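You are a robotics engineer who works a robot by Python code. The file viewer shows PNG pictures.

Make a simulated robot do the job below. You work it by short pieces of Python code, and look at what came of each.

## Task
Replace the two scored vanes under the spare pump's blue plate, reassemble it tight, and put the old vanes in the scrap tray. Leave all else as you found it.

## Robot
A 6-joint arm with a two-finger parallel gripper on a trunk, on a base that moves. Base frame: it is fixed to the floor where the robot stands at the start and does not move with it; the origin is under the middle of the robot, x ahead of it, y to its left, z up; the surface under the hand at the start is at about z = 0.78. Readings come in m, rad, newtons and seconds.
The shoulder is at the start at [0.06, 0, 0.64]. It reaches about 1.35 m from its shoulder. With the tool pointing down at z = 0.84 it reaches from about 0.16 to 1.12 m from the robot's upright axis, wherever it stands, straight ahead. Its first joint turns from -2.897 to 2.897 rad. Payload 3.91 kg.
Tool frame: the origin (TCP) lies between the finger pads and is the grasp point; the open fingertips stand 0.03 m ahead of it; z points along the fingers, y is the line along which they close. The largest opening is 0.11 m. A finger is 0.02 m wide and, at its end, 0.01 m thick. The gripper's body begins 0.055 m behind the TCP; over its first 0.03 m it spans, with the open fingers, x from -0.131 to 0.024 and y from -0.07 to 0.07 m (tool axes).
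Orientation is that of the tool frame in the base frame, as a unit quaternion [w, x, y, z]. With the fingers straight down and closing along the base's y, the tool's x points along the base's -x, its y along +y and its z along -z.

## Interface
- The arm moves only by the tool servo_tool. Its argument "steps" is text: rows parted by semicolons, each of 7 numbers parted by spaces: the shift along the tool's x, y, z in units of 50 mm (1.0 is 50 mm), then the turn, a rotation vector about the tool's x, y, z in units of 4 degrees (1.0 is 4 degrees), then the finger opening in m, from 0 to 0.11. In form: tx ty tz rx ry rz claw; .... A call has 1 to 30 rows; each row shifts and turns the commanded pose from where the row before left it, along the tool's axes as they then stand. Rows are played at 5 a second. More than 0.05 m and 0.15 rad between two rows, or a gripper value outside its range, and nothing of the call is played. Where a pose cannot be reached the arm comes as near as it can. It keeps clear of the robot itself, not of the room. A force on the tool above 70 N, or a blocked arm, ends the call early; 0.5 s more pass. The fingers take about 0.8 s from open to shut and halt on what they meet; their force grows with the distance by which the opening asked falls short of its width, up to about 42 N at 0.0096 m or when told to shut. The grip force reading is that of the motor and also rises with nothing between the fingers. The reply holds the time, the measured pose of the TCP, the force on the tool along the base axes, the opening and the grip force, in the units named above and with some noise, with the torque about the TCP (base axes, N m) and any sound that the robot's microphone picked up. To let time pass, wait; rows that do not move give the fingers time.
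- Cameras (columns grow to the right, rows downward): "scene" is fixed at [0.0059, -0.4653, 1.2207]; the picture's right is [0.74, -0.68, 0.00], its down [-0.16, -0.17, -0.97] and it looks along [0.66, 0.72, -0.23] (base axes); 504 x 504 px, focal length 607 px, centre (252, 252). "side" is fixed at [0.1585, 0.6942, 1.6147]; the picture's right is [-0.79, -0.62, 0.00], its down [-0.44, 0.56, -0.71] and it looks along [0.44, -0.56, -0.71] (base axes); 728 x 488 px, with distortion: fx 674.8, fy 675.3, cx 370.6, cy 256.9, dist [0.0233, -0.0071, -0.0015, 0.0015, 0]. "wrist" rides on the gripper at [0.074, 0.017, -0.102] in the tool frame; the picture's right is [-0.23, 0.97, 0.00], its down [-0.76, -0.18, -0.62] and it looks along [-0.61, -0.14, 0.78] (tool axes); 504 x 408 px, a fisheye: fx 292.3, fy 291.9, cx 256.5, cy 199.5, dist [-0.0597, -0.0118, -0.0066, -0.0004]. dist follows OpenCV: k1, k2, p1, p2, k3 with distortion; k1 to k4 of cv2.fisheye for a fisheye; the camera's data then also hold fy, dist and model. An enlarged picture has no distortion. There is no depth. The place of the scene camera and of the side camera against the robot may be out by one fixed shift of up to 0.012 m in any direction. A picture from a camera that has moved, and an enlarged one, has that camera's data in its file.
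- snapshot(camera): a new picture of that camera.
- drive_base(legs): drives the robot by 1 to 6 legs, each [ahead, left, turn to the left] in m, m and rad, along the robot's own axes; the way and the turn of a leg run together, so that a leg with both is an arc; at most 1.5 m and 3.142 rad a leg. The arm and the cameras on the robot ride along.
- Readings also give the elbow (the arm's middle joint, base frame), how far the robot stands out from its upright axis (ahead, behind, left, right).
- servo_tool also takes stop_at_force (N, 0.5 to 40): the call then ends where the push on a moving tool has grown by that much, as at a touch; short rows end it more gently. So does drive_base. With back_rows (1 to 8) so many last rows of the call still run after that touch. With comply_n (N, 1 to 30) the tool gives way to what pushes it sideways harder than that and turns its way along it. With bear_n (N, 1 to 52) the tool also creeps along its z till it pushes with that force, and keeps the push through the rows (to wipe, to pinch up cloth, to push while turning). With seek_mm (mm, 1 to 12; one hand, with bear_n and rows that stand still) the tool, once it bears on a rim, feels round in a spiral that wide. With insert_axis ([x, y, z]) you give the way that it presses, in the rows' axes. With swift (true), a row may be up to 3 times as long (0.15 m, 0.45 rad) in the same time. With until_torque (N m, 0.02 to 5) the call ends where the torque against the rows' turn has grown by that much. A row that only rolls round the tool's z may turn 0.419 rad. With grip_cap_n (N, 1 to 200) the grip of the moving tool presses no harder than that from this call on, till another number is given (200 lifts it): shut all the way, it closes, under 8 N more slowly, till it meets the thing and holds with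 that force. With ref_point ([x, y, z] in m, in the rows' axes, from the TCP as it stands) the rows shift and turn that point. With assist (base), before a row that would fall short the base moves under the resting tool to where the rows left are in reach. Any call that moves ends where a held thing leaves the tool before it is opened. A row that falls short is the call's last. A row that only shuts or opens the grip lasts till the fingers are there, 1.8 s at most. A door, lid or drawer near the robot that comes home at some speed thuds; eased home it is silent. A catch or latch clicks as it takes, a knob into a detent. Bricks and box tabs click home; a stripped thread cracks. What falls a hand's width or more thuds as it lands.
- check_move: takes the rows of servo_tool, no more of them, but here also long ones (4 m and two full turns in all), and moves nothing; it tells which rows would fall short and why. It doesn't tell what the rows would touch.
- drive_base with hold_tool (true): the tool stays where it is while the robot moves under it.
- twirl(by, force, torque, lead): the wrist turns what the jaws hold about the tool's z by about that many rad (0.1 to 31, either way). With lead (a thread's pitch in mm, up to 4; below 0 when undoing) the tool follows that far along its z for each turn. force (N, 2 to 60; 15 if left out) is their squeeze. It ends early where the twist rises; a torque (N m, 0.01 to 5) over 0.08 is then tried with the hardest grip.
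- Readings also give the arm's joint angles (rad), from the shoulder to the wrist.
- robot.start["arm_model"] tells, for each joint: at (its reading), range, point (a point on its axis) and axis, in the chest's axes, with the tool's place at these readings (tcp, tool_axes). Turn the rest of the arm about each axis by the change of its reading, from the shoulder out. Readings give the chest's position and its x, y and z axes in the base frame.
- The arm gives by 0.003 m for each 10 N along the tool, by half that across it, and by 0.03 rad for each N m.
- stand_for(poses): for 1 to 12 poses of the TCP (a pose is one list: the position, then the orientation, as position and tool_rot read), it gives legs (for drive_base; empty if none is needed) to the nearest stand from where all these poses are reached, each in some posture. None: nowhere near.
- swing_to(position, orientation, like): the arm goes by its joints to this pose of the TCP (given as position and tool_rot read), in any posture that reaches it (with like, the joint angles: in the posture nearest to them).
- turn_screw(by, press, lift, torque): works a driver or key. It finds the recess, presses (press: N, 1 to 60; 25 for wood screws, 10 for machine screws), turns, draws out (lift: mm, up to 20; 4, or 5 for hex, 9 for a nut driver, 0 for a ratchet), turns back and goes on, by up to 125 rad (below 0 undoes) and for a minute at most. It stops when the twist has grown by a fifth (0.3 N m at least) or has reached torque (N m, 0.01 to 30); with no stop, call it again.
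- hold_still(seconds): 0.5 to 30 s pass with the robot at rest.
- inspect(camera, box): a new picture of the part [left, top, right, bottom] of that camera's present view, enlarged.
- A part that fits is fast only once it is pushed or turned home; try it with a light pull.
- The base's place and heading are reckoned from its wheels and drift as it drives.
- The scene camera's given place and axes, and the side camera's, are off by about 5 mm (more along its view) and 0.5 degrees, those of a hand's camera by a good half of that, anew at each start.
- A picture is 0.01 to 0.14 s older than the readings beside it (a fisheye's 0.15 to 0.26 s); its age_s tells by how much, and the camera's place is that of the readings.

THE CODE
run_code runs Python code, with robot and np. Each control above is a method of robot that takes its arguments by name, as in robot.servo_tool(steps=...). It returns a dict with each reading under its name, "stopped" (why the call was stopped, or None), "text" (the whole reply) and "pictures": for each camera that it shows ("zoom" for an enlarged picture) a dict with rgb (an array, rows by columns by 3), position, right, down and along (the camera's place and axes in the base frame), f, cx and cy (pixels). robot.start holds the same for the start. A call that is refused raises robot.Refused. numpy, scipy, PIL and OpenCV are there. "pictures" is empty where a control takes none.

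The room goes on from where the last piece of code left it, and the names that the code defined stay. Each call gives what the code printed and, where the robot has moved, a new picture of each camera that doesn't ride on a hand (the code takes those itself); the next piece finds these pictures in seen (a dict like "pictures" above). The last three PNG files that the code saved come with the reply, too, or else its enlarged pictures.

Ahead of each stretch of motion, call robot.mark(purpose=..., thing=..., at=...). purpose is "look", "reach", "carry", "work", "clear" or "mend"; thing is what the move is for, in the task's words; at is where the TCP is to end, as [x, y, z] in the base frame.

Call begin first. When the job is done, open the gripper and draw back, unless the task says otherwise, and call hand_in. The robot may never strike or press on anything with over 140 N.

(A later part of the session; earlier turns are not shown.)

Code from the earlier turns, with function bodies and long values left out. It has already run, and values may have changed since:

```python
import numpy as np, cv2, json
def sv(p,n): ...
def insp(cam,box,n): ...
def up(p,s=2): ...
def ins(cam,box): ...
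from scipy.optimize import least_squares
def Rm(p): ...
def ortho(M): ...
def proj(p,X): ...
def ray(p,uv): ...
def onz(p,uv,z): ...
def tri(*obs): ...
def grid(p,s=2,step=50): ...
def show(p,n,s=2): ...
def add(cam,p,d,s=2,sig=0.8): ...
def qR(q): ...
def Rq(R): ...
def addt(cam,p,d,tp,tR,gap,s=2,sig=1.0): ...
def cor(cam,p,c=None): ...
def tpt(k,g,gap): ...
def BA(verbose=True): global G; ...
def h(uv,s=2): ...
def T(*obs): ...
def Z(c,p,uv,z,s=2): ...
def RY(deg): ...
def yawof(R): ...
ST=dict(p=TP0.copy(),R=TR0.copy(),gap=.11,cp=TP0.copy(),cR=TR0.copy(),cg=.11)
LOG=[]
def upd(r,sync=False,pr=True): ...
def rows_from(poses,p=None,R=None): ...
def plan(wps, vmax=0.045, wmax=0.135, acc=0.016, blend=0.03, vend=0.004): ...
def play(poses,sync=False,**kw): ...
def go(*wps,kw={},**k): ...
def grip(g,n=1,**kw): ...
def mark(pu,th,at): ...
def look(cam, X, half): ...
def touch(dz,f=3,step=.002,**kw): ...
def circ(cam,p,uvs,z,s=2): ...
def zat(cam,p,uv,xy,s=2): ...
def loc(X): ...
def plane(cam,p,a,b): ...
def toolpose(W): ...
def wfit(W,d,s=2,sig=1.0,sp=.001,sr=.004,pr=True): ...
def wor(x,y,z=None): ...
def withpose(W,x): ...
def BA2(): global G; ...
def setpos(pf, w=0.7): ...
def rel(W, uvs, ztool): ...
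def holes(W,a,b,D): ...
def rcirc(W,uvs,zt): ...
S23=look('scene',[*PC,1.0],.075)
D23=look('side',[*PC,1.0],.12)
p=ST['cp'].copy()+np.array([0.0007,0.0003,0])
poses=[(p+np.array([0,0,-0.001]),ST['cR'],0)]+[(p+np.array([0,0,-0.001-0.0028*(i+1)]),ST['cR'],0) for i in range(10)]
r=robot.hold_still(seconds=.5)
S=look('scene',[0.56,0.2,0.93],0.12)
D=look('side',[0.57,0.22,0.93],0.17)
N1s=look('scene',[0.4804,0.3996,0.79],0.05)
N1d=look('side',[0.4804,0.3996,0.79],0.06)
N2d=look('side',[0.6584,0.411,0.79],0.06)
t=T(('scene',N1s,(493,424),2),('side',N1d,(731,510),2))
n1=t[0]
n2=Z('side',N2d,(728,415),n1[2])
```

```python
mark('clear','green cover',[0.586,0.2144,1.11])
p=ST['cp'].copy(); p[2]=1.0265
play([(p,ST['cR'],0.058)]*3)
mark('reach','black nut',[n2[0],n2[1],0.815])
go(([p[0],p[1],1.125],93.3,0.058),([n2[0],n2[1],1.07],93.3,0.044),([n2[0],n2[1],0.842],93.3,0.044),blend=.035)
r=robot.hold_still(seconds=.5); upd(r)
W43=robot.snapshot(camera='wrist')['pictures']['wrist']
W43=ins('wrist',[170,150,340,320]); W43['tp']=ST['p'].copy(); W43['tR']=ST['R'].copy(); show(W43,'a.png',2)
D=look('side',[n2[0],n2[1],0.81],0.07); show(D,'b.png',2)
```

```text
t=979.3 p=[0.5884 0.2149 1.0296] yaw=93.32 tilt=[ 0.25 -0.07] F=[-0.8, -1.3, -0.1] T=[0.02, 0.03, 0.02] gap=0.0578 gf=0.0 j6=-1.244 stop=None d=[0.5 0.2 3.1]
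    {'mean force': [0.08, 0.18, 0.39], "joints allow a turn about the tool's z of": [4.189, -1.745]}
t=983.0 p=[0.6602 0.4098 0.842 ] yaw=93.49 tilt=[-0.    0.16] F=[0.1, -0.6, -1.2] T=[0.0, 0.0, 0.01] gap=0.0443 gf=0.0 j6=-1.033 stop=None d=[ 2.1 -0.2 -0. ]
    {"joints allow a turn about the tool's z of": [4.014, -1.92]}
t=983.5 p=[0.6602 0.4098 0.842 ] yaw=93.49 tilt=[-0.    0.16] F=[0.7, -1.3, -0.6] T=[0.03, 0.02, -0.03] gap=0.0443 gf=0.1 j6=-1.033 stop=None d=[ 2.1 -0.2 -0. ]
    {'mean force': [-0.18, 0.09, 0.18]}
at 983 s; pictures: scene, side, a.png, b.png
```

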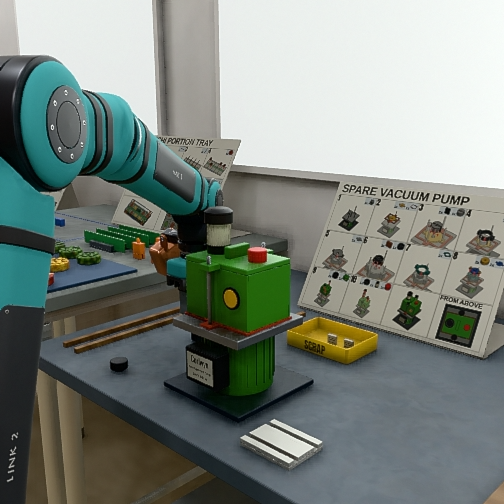

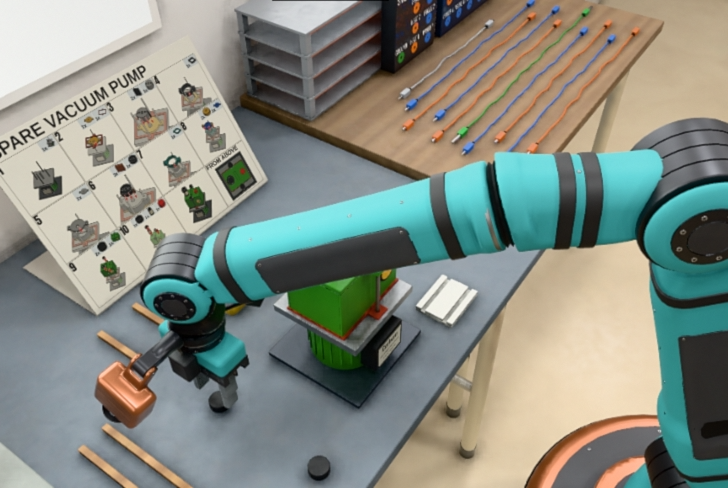

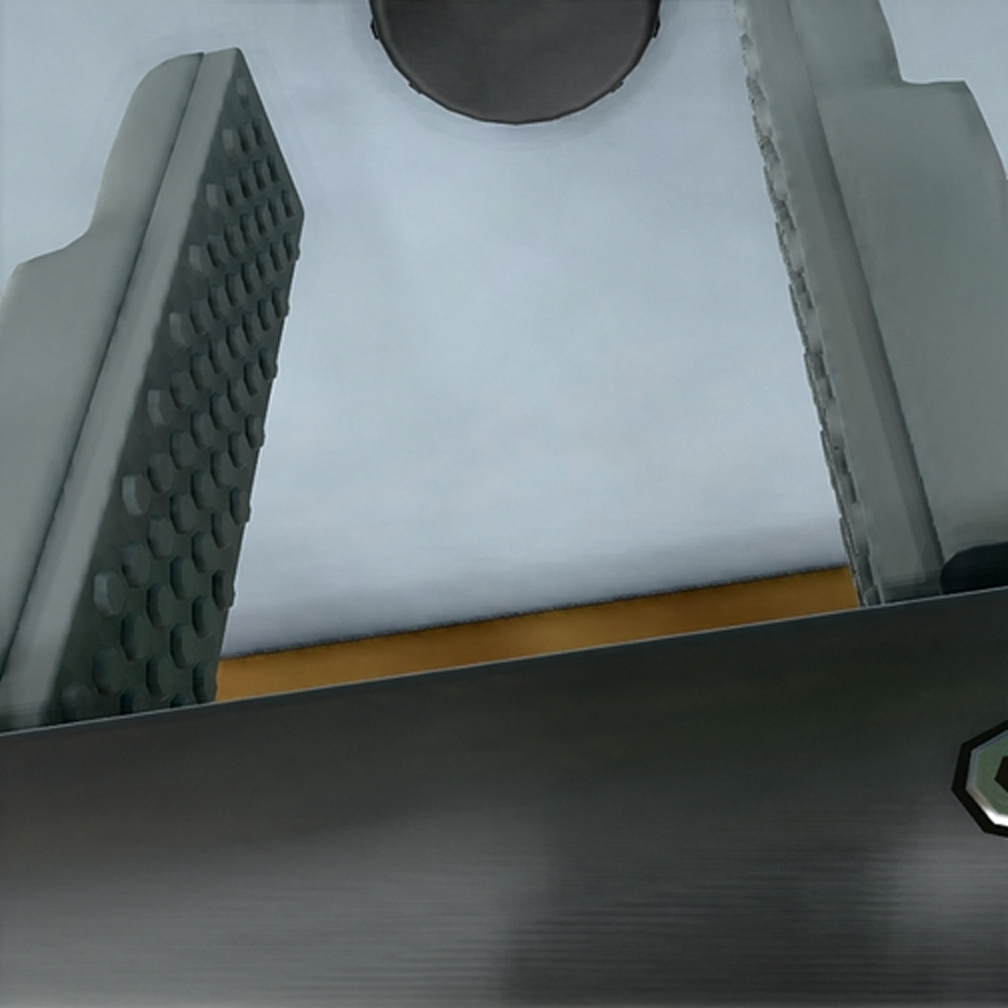

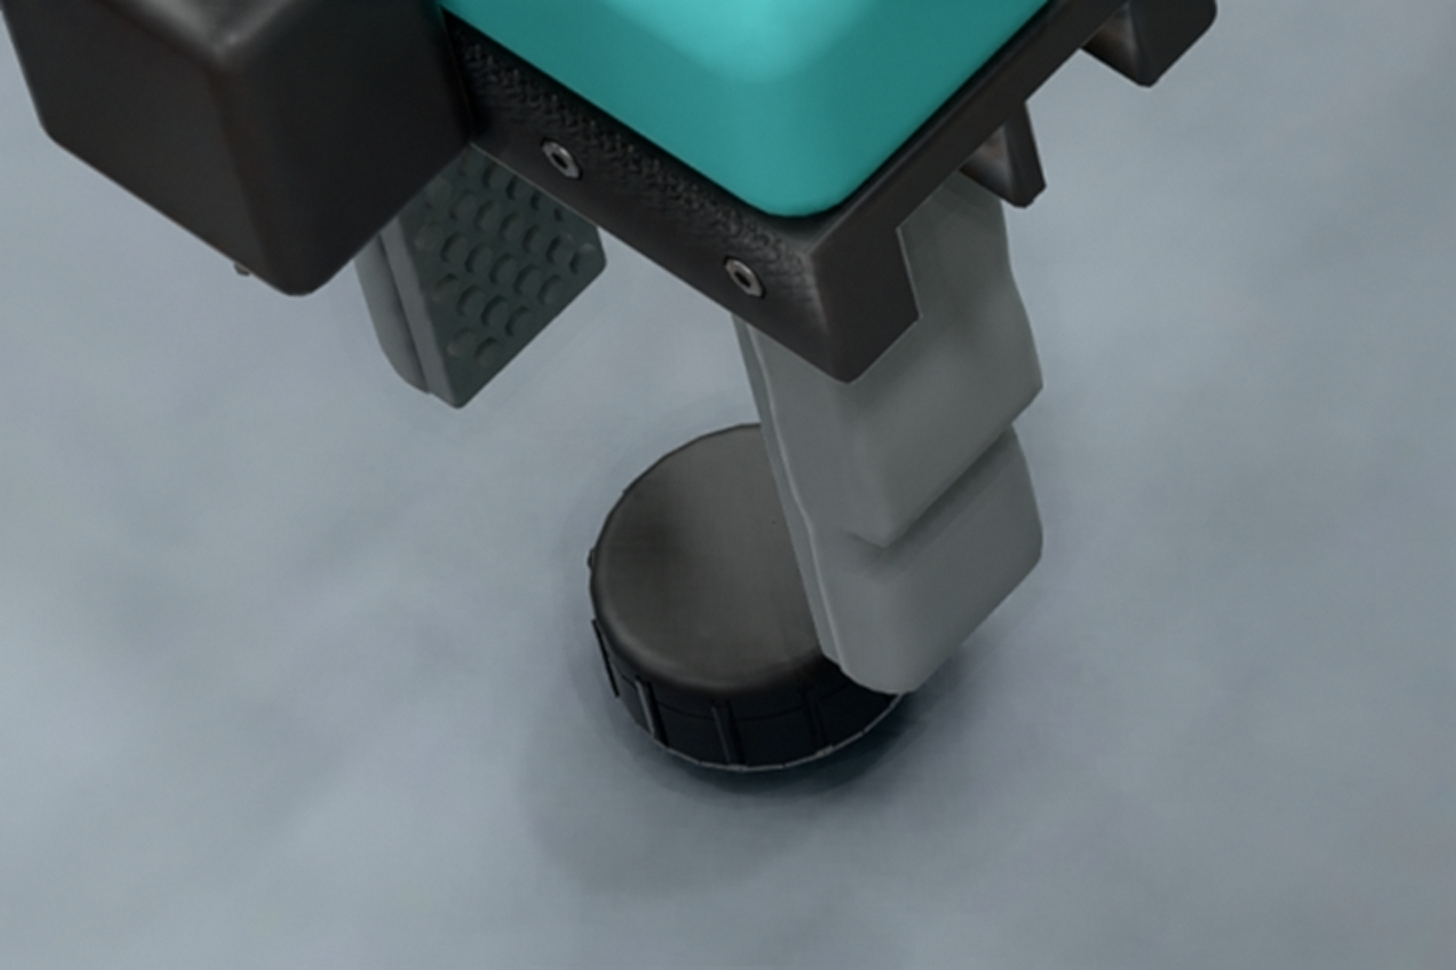

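```python
W43=ins('wrist',[190,90,330,230]); W43['tp']=ST['p'].copy(); W43['tR']=ST['R'].copy(); show(W43,'a.png',2)
```

```text
at 983 s; pictures: a.png
```

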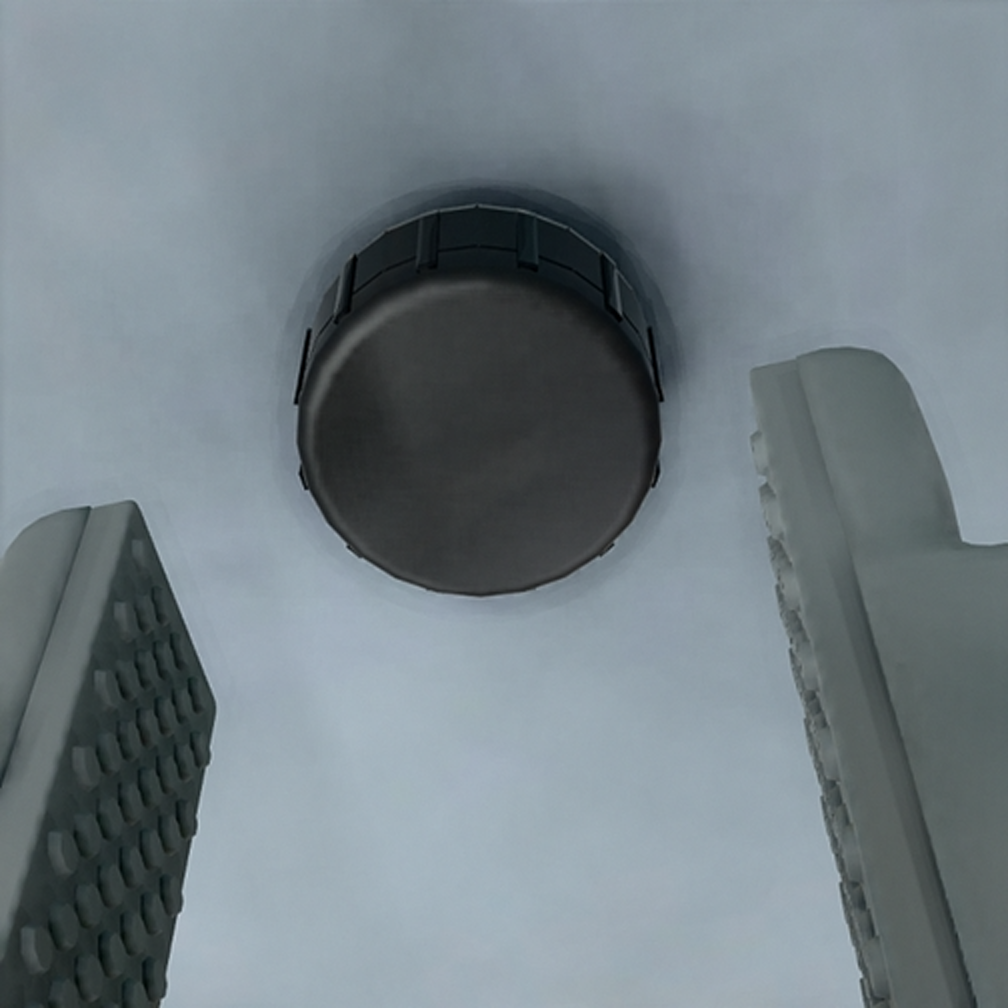

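```python
uv=[(298,430),(329,523),(395,577),(480,596),(565,576),(630,521),(662,432)]
for zt in (0.0432,0.0445,0.046):
    c,rad=rcirc(W43,uv,zt); print(zt,c*1000,rad*1000, ST['p']+ST['R']@np.r_[c,zt])
print(rel(W43,[(480,437)],0.0432)*1000)
# finger tips for reference
print(rel(W43,[(133,501),(216,708),(751,368)],0.03)*1000)
```

```text
0.0432 [1.6434 1.2595] 14.452773576175028 [0.659  0.4082 0.7988]
0.0445 [0.9758 1.0954] 14.58829875452578 [0.6592 0.4089 0.7975]
0.046 [0.2054 0.906 ] 14.744673960315097 [0.6593 0.4097 0.796 ]
[[ 2.0091  1.4142 43.2   ]]
[[  9.4352 -23.0744  30.    ]
 [ -9.8683 -22.9378  30.    ]
 [  9.6908  22.8363  30.    ]]
at 983 s; pictures: none, as the robot has not moved
```

```python
mark('reach','black nut',[0.659,0.409,0.8148])
p=ST['cp']+np.array([-0.0008,-0.0006,0]); p[2]=0.8148
go((p,93.3,0.040),vmax=.012,acc=.006)
grip(0,1,grip_cap_n=25)
r=robot.hold_still(seconds=.5); upd(r)
W44=ins('wrist',[190,130,330,270]); W44['tp']=ST['p'].copy(); W44['tR']=ST['R'].copy(); show(W44,'a.png',2)
```

```text
t=984.8 p=[0.6567 0.408  0.8173] yaw=93.49 tilt=[-0.09  0.24] F=[0.3, 0.9, 0.1] T=[-0.01, 0.0, 0.01] gap=0.0413 gf=0.0 j6=-1.033 stop=None d=[-0.6 -1.4  2.5]
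    {"joints allow a turn about the tool's z of": [4.014, -1.92]}
t=985.8 p=[0.6569 0.4082 0.817 ] yaw=93.49 tilt=[-0.25  0.07] F=[-0.7, 0.4, 0.2] T=[-0.01, 0.01, 0.01] gap=0.0293 gf=23.1 j6=-1.033 stop=None d=[-0.4 -1.2  2.2]
    {'mean force': [-0.21, 0.09, 0.18], "joints allow a turn about the tool's z of": [4.014, -1.92]}
t=986.3 p=[0.657  0.4082 0.8171] yaw=93.49 tilt=[-0.25  0.07] F=[-0.3, 0.3, 0.1] T=[-0.02, -0.02, -0.02] gap=0.0293 gf=23.1 j6=-1.033 stop=None d=[-0.3 -1.2  2.3]
    {'mean force': [-0.15, 0.25, -0.09]}
at 986 s; pictures: scene, side, a.png
```

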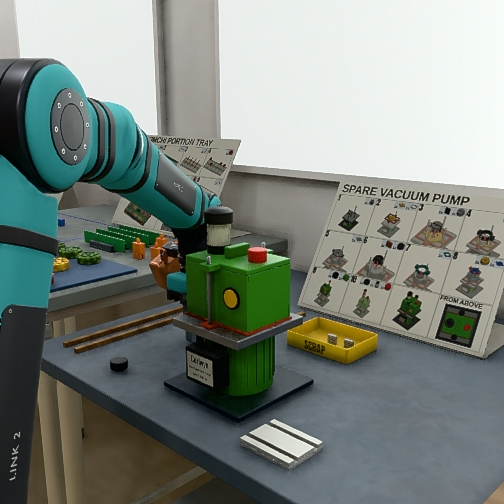

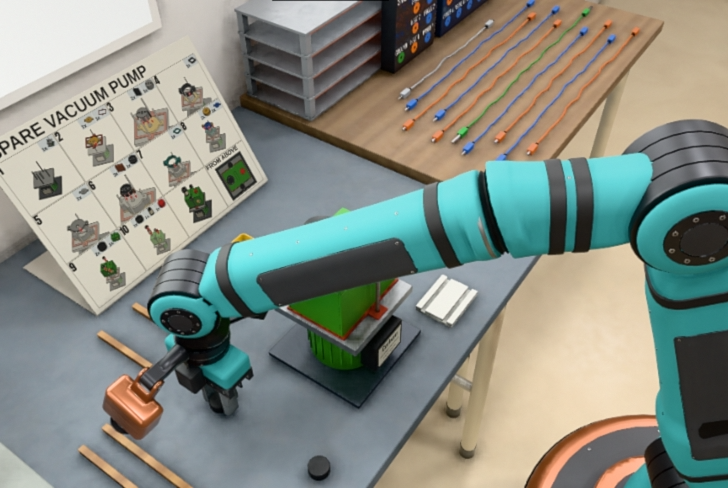

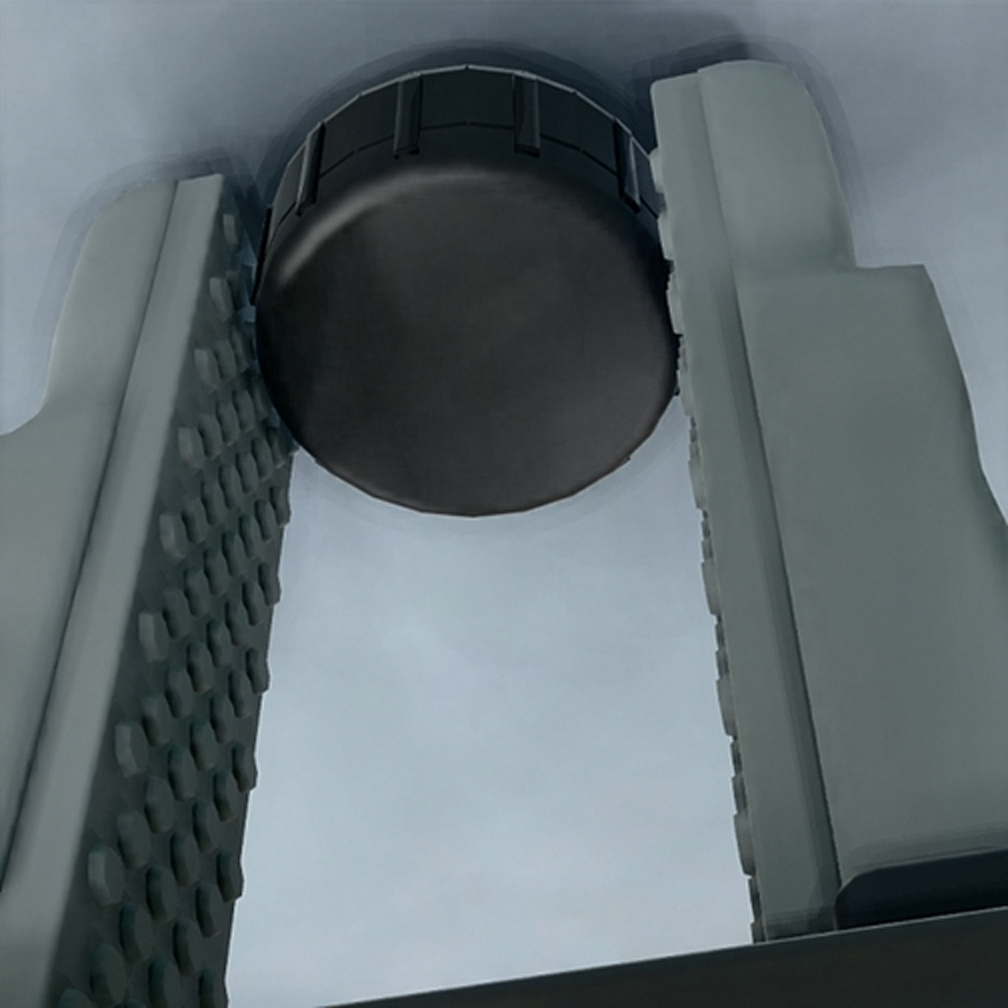

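```python
uv=[(256,330),(275,415),(322,466),(392,503),(475,517),(560,500),(627,458),(672,392)]
for zt in (0.0182,0.0195,0.021):
    c,rad=rcirc(W44,uv,zt); print(zt,c*1000,rad*1000)
c,rad=rcirc(W44,uv,0.0195)
sB=np.array([0.6441,0.2180])
off=(RY(3.3)@np.r_[c,0])[:2]; tgt=np.r_[sB-off,1.0475]; print(tgt)
mark('carry','black nut',[tgt[0],tgt[1],1.034])
p=ST['cp'].copy()
go(([p[0],p[1],1.05],93.3,0),([0.655,0.30,1.085],40,0),([tgt[0],tgt[1],1.08],3.3,0),(tgt,3.3,0),blend=.035)
r=robot.hold_still(seconds=.5); upd(r)
S24=look('scene',[0.644,0.218,1.015],0.04); show(S24,'a.png',2)
D24=look('side',[0.644,0.218,1.015],0.06); show(D24,'b.png',2)
W45=ins('wrist',[190,100,330,240]); W45['tp']=ST['p'].copy(); W45['tR']=ST['R'].copy(); show(W45,'c.png',2)
```

```text
0.0182 [-1.3385 -0.0909] 14.51832461976887
0.0195 [-2.1871 -0.3066] 14.68441546409618
0.021 [-3.1662 -0.5555] 14.87605874601229
[0.6419 0.2182 1.0475]
t=991.0 p=[0.6408 0.219  1.0492] yaw=3.44 tilt=[0. 0.] F=[0.7, -0.1, -0.1] T=[0.01, 0.0, 0.01] gap=0.0293 gf=23.1 j6=0.298 stop=None d=[-1.1  0.8  1.7]
    {"joints allow a turn about the tool's z of": [2.618, -3.316]}
t=991.5 p=[0.6407 0.219  1.0491] yaw=3.44 tilt=[0. 0.] F=[0.6, 0.1, 0.2] T=[0.02, 0.0, 0.03] gap=0.0293 gf=22.9 j6=0.298 stop=None d=[-1.2  0.8  1.6]
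    {'mean force': [-0.3, -0.43, 0.19]}
at 991 s; pictures: scene, side, a.png, b.png, c.png
```

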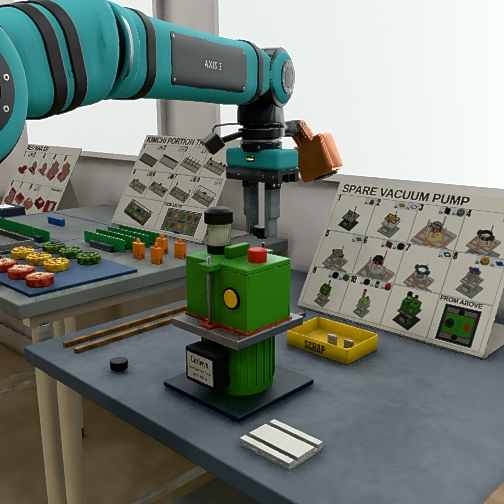

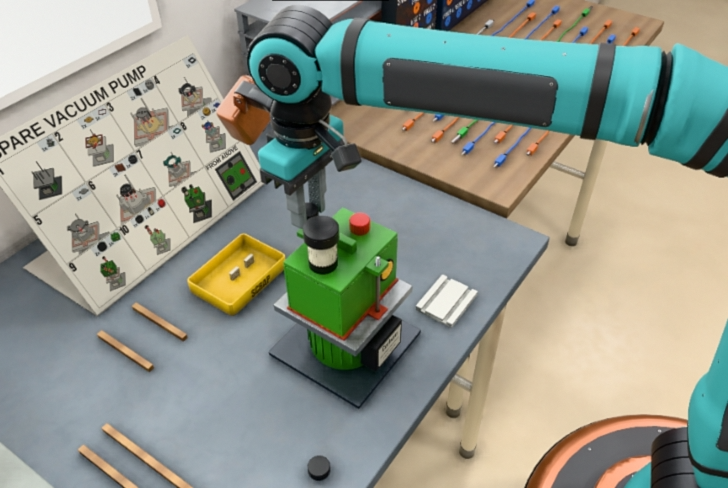

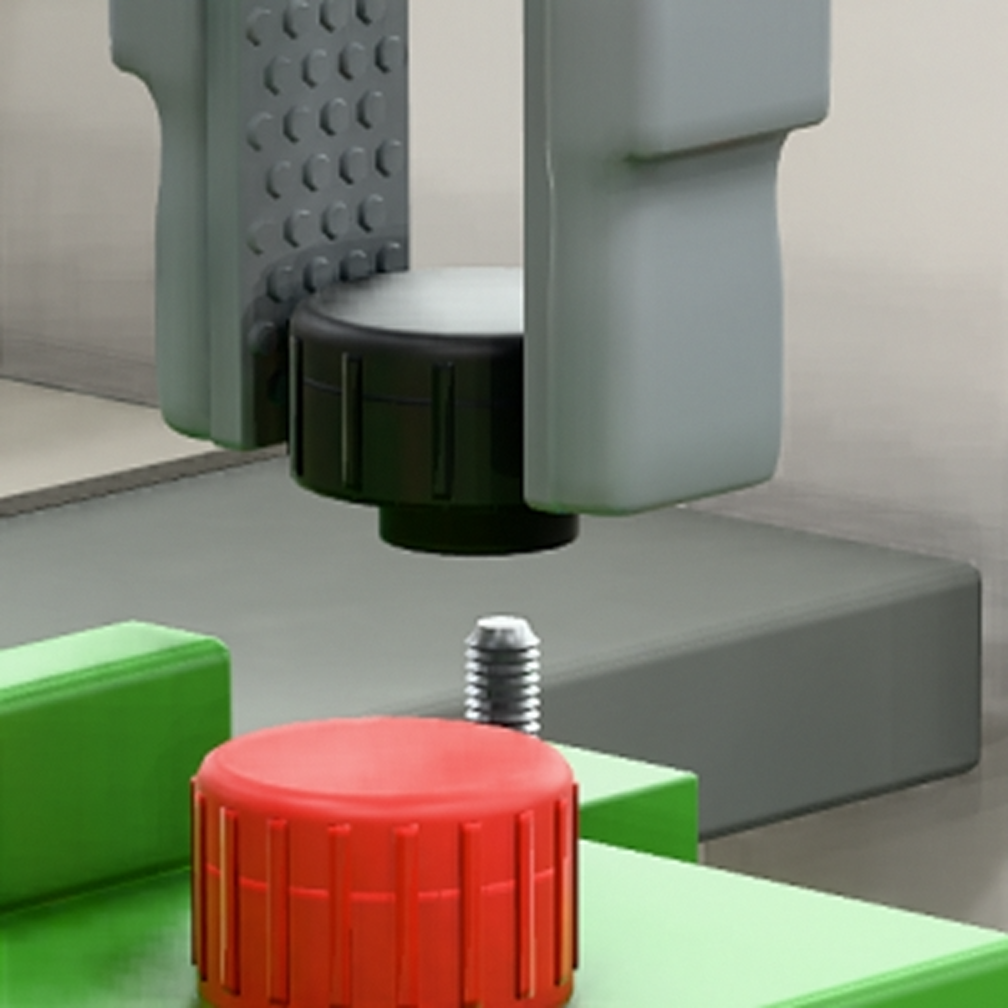

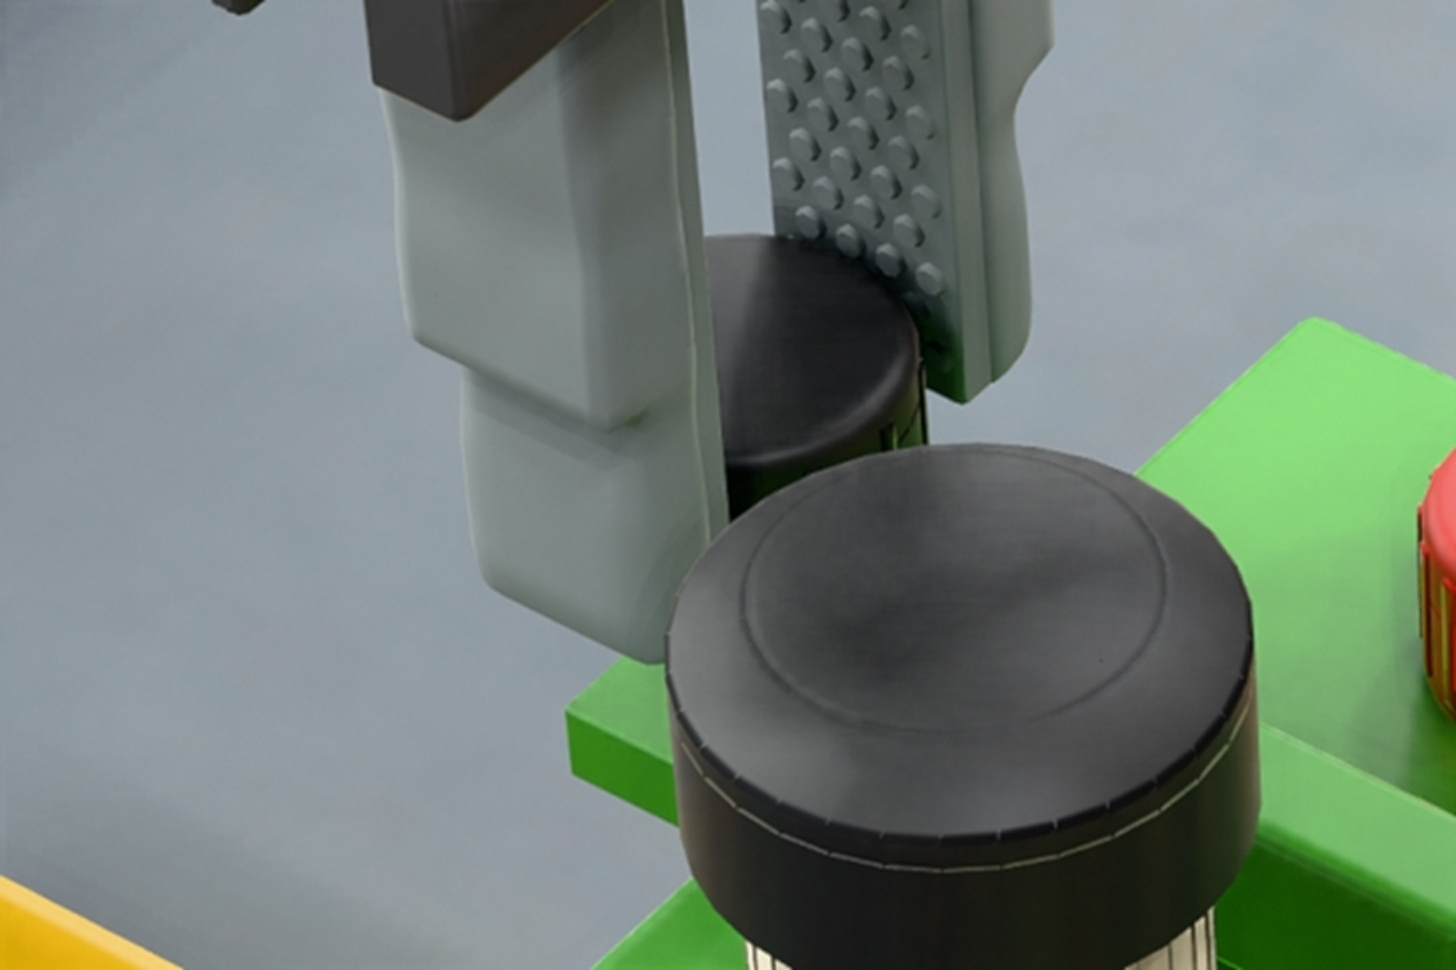

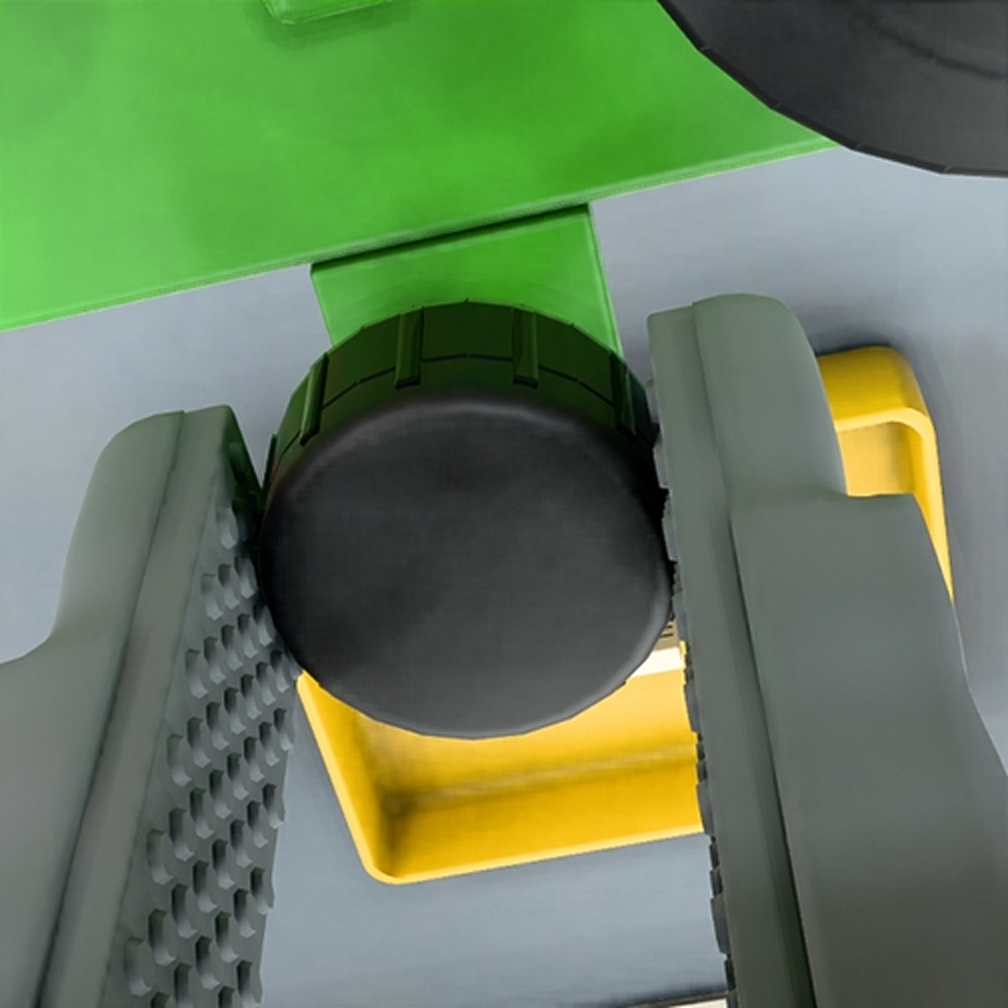

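```python
qs=cor('scene',S24); qd=cor('side',D24)
print('stud proj', proj(qs,np.r_[sB,1.0061])*2)
print('z collar', zat('scene',S24,(479.5,537),[0.6425,0.219]), 'z top', zat('scene',S24,(475,303),[0.6425,0.219]))
def res(x):
    o,d=ray(qs,h((479.5,537),2)); n=np.array([d[1],-d[0]]); n/=np.linalg.norm(n)
    out=[3*np.dot(x[:2]-o[:2],n)]
    for uv in [(715,236),(755,234),(815,246),(880,281),(912,325),(921,360)]:
        P=Z('side',D24,uv,zt_); out.append(np.linalg.norm(P[:2]-x[:2])-0.0146)
    return np.array(out)*1000
for zt_ in (1.0285,1.0295,1.0305):
    s=least_squares(res,[0.643,0.219],x_scale=.001); print(zt_,s.x,(s.x-sB)*1000,s.fun.round(2))
print('tool-based',ST['p']+ST['R']@np.r_[c,0.0195])
# lug inner corners from wrist
print(rel(W45,[(311,265),(589,204)],ST['p'][2]-0.9934)*1000)
```

```text
stud proj [[501.2303 617.9378]]
z collar 1.0128 z top 1.0317
1.0285 [0.6418 0.2171] [-2.2932 -0.9271] [ 2.17  2.6   2.41  1.5   0.36 -0.44 -0.54]
1.0295 [0.6418 0.2175] [-2.2684 -0.4875] [ 1.32  1.69  1.56  0.83  0.05 -0.36 -0.17]
1.0305 [0.6419 0.2179] [-2.2447 -0.0567] [ 0.48  0.77  0.72  0.17 -0.21 -0.22  0.23]
tool-based [0.6429 0.2188 1.0296]
[[  7.4523 -11.8262  55.7   ]
 [  7.4544  11.7188  55.7   ]]
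at 991 s; pictures: none, as the robot has not moved
```

```python
p=ST['cp']+np.array([0.0019,-0.0002,-0.002])
play([(p,ST['cR'],0)]*2)
S25=look('scene',[0.644,0.218,1.015],0.04); show(S25,'a.png',2)
```

```text
t=992.2 p=[0.6424 0.2156 1.0479] yaw=3.44 tilt=[ 0.12 -0.11] F=[-0.2, -0.6, -0.1] T=[0.0, 0.01, 0.01] gap=0.0293 gf=23.1 j6=0.297 stop=None d=[-1.4 -2.4  2.4]
    {"joints allow a turn about the tool's z of": [2.618, -3.316]}
at 992 s; pictures: scene, side, a.png
```

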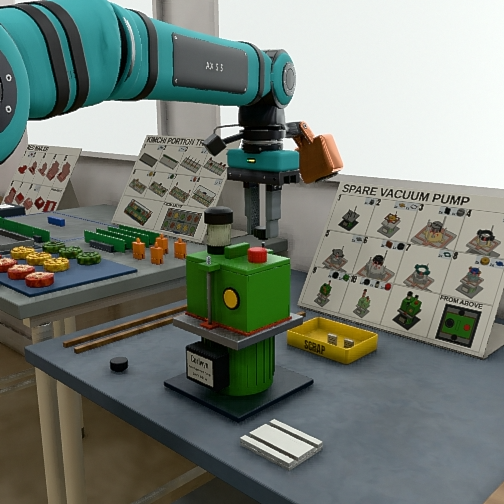

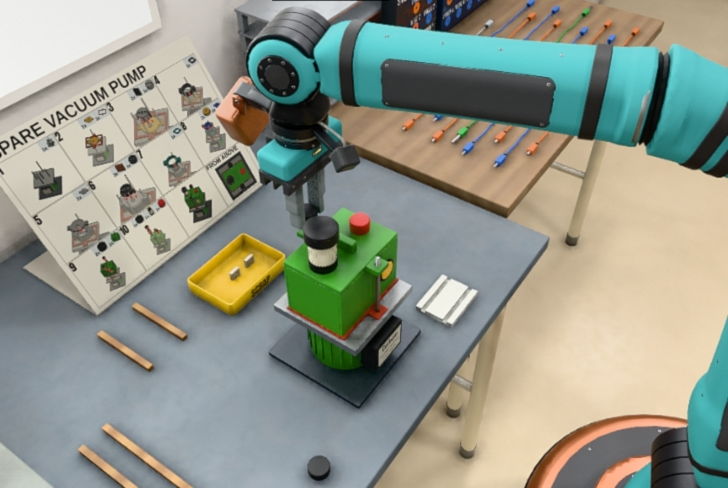

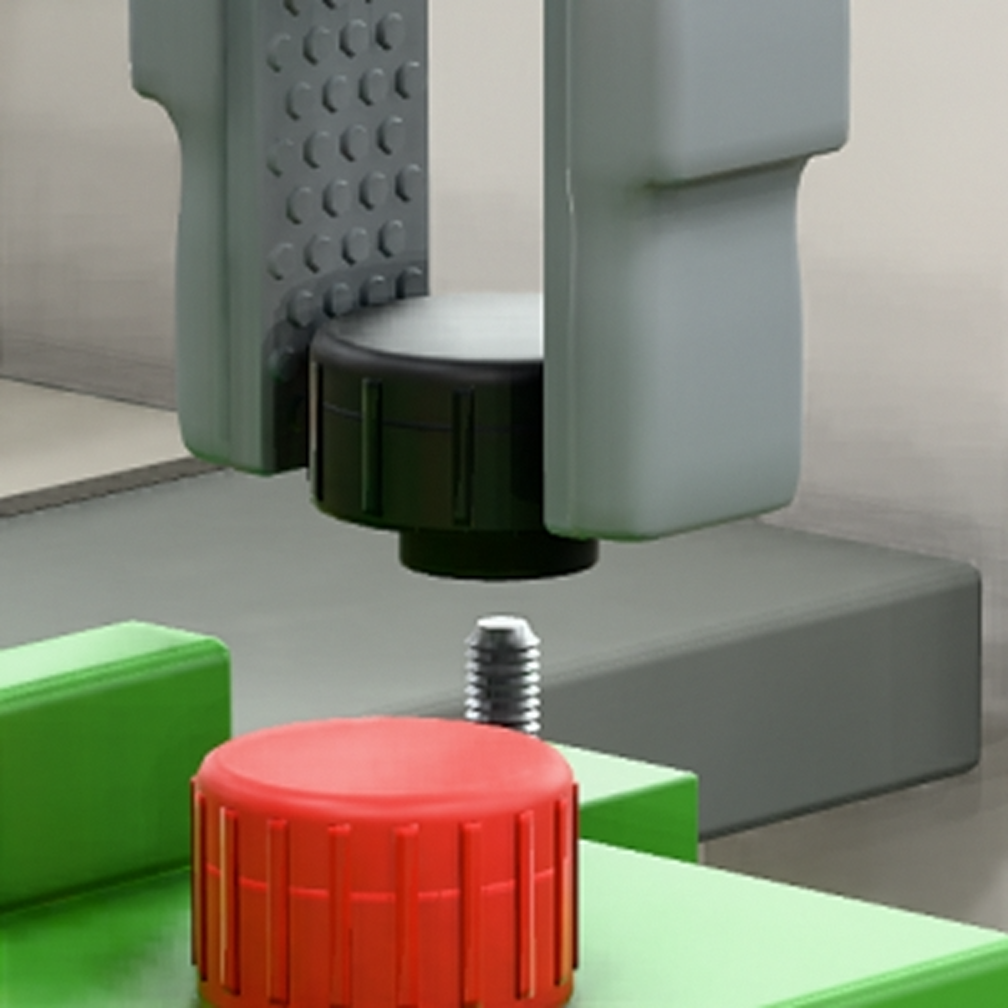

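```python
r=touch(-0.018,f=5,step=.0015)
r=robot.hold_still(seconds=.5); upd(r)
S26=look('scene',[0.644,0.218,1.015],0.04); show(S26,'a.png',2)
W46=ins('wrist',[190,100,330,240]); W46['tp']=ST['p'].copy(); W46['tR']=ST['R'].copy(); show(W46,'c.png',2)
```

```text
t=994.8 p=[0.6438 0.2169 1.034 ] yaw=3.44 tilt=[ 0.   -0.11] F=[-1.1, 0.2, 1.5] T=[0.0, 0.08, 0.0] gap=0.0293 gf=22.5 j6=0.297 stop=stopped in row 11: the force on the tool changed by as much as was asked; the commanded pose now lies on the row's line, as far along as the tool got d=[0. 0. 0.]
    {"joints allow a turn about the tool's z of": [2.618, -3.316], 'stopped in row 11': "the force on the tool changed by as much as was asked; the commanded pose now lies on the row's line, as far along as the tool got"}
t=995.4 p=[0.6438 0.2169 1.034 ] yaw=3.44 tilt=[ 0.   -0.11] F=[-2.9, -0.4, 0.7] T=[0.02, 0.08, -0.02] gap=0.0293 gf=22.6 j6=0.297 stop=None d=[0. 0. 0.]
    {'mean force': [-1.98, -0.43, 1.2]}
at 995 s; pictures: scene, side, a.png, c.png
```

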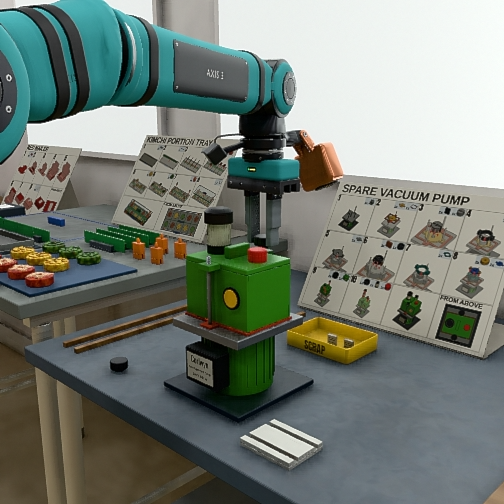

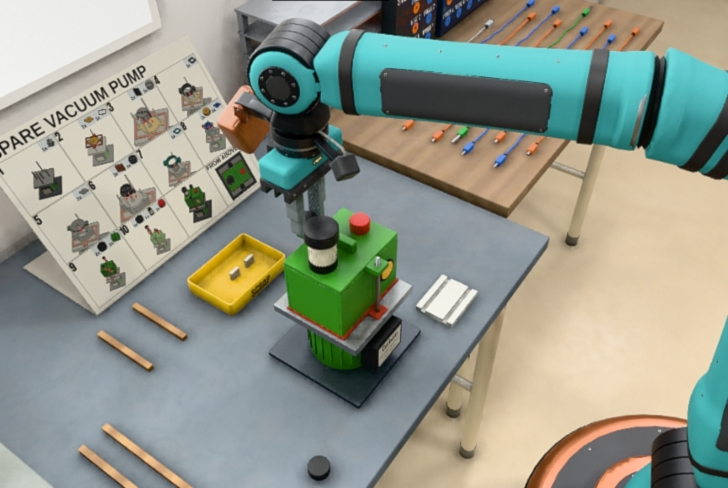

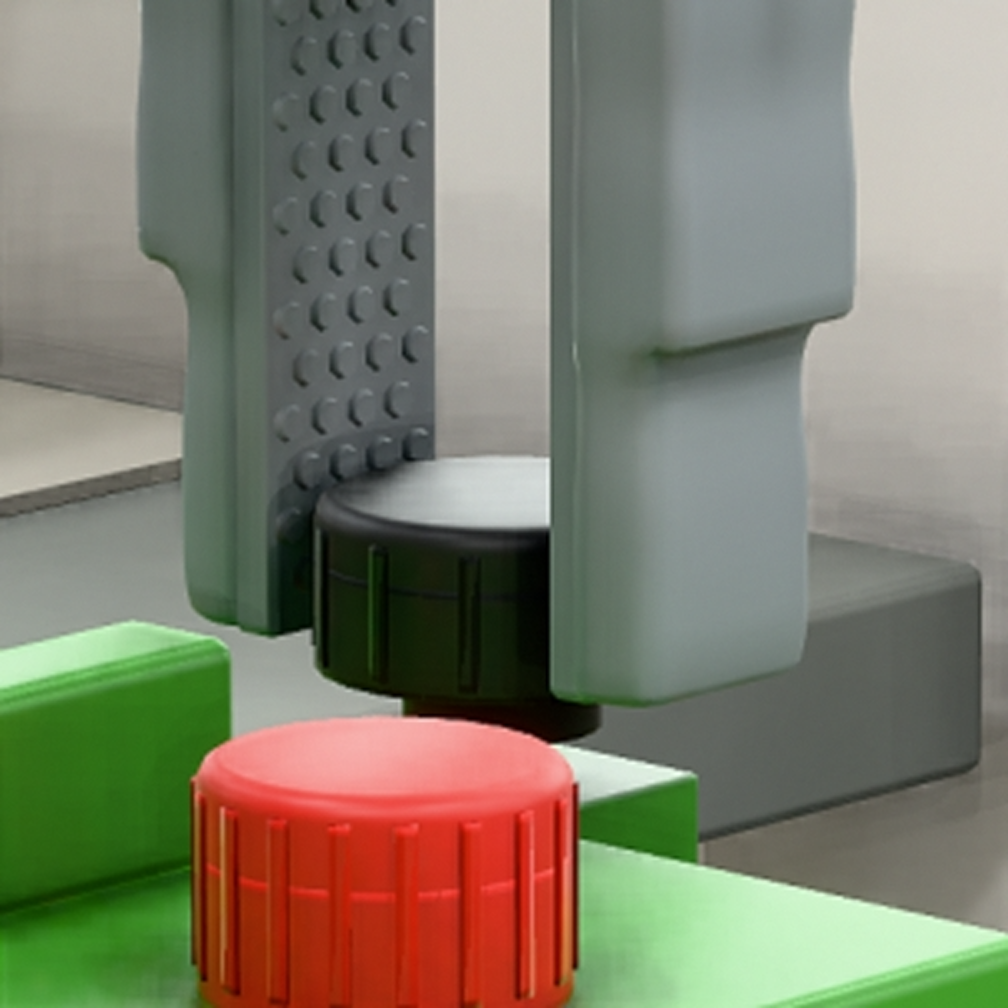

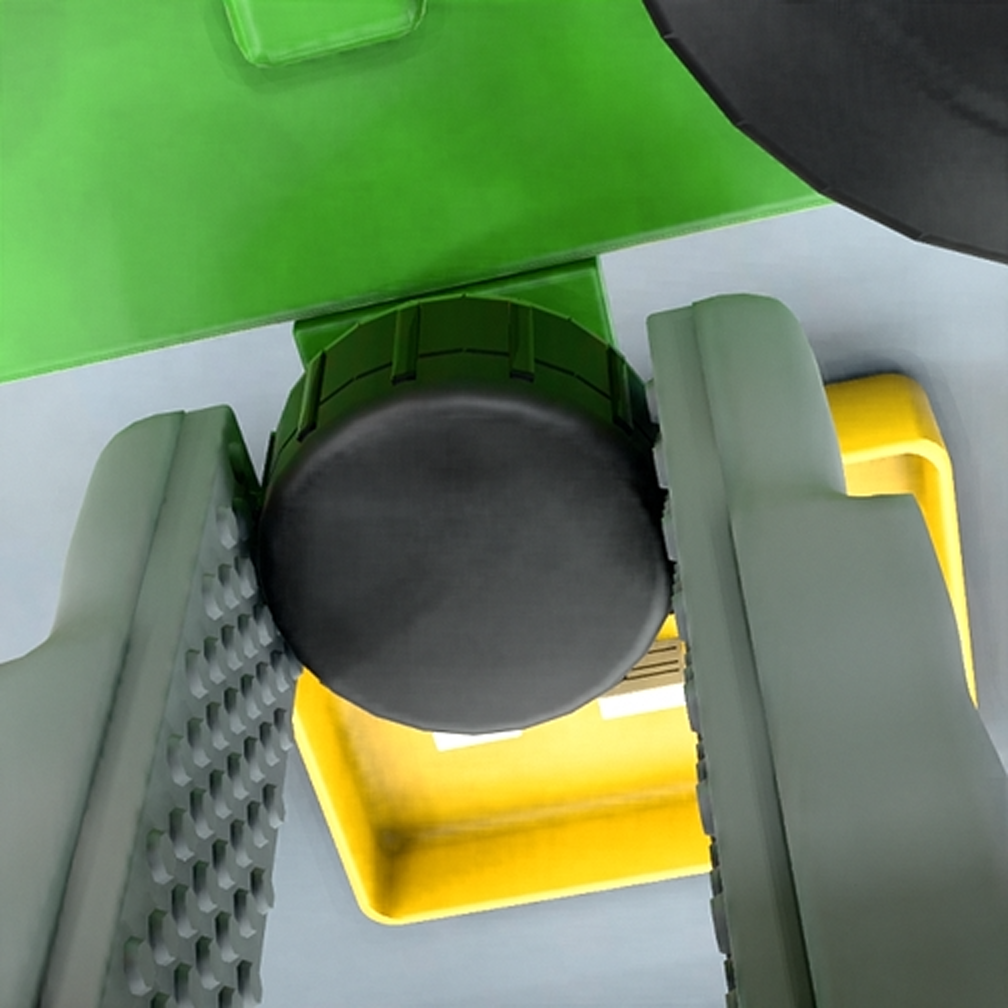

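```python
mark('work','black nut',[0.644,0.218,1.029])
r=robot.twirl(by=31,force=15,torque=.6,lead=1.0); upd(r,sync=True); ST['cg']=r['finger_gap']
print(r['text'][-500:])
S27=look('scene',[0.644,0.218,1.015],0.04); show(S27,'a.png',2)
```

```text
t=1055.5 p=[0.6444 0.2174 1.0319] yaw=-126.77 tilt=[ 0.62 -0.46] F=[0.2, 0.1, -0.2] T=[0.01, 0.01, -0.05] gap=0.0453 gf=0.1 j6=2.569 stop=None d=[0. 0. 0.]
    {'mean force': [-0.56, -0.16, -0.25], 'fingers rolled': 17.977, 'strokes': 7}
.0319]
tool_rot: [0.006, 0.894, 0.448, 0.003]
force: [0.2, 0.1, -0.2]
mean force: [-0.56, -0.16, -0.25]
torque: [0.01, 0.01, -0.05]
finger_gap: 0.0453
finger_force: 0.1
joint angles: [-0.36, 0.038, 0.0, 1.6, -0.01, 1.492, 2.569]
elbow: [0.1277, 0.0248, 1.2296]
robot x, y, heading: [-0.0015, 0.0014, 0.002]
stands out: [0.727, 0.305, 0.305, 0.305]
chest position: [0.0624, 0.0004, 0.6393]
chest axes: [[1.0, 0.0, -0.0031], [0.0, 1.0, -0.0008], [0.0031, 0.0008, 1.0]]
fingers rolled: 17.977
strokes: 7
at 1056 s; pictures: scene, side, a.png
```

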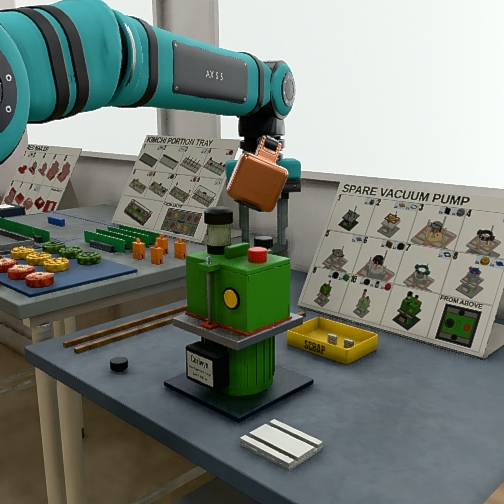

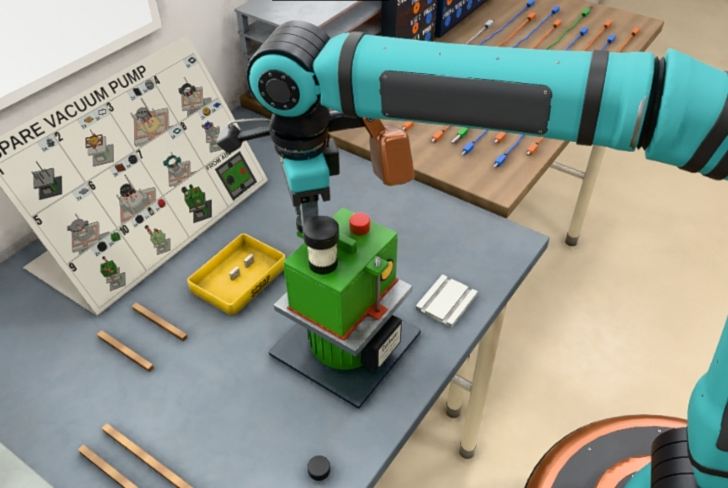

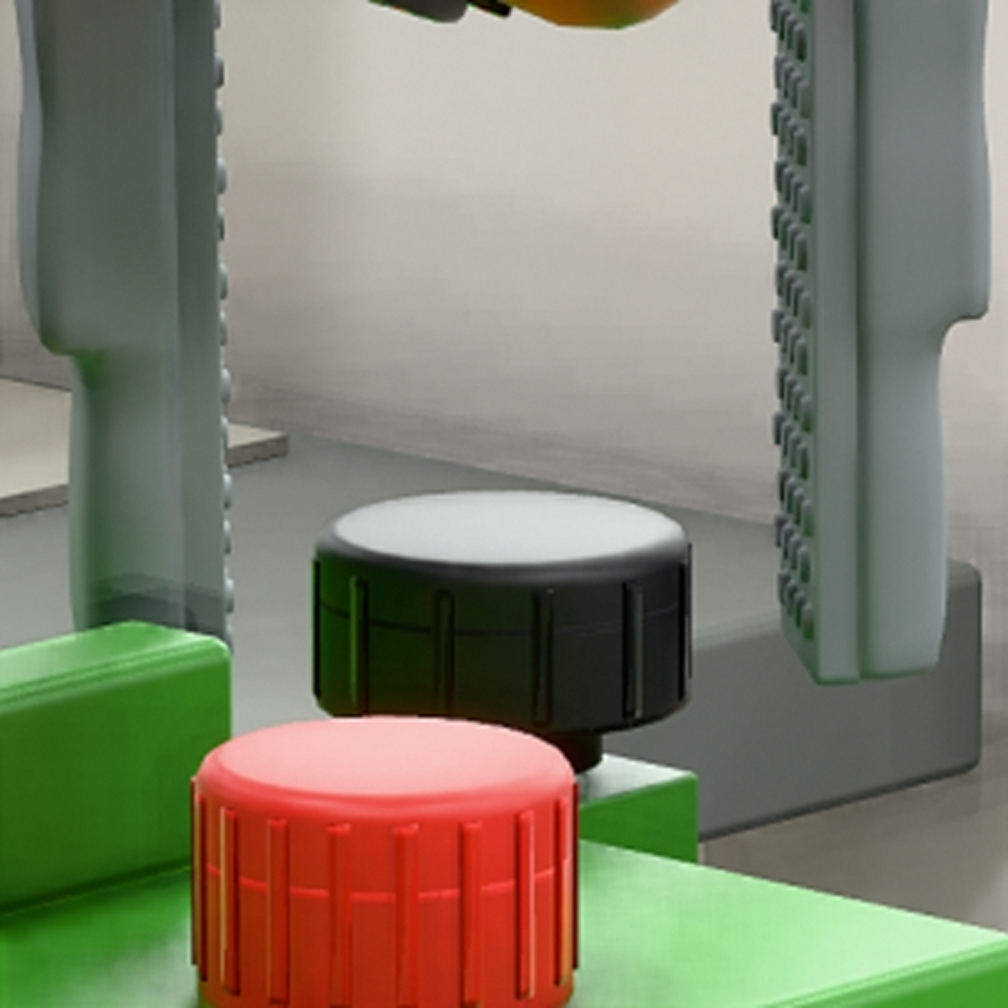

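```python
print(zat('scene',S27,(501,526),sB))
r=robot.twirl(by=16,force=15,torque=.6,lead=1.0); upd(r,sync=True); ST['cg']=r['finger_gap']
print(r['text'][-400:])
S28=look('scene',[0.644,0.218,1.015],0.04); show(S28,'a.png',2)
```

```text
1.0136
t=1119.8 p=[0.6432 0.217  1.0317] yaw=8.95 tilt=[ 0.02 -0.23] F=[-0.6, 0.7, 0.5] T=[0.02, -0.01, -0.02] gap=0.0456 gf=0.1 j6=0.202 stop=it turns too hard, or the strokes slip, at about 0.52 N m d=[0. 0. 0.]
    {'mean force': [-0.07, 0.15, 0.1], 'fingers rolled': 9.896, 'strokes': 7}
joint angles: [-0.358, 0.04, 0.0, 1.599, -0.003, 1.499, 0.202]
elbow: [0.1241, 0.0267, 1.2282]
robot x, y, heading: [-0.0015, 0.0014, 0.002]
stands out: [0.785, 0.305, 0.305, 0.305]
chest position: [0.0624, 0.0004, 0.6393]
chest axes: [[1.0, 0.0, -0.0031], [0.0, 1.0, -0.0008], [0.0031, 0.0008, 1.0]]
fingers rolled: 9.896
strokes: 7
stopped: it turns too hard, or the strokes slip, at about 0.52 N m
at 1120 s; pictures: scene, side, a.png
```

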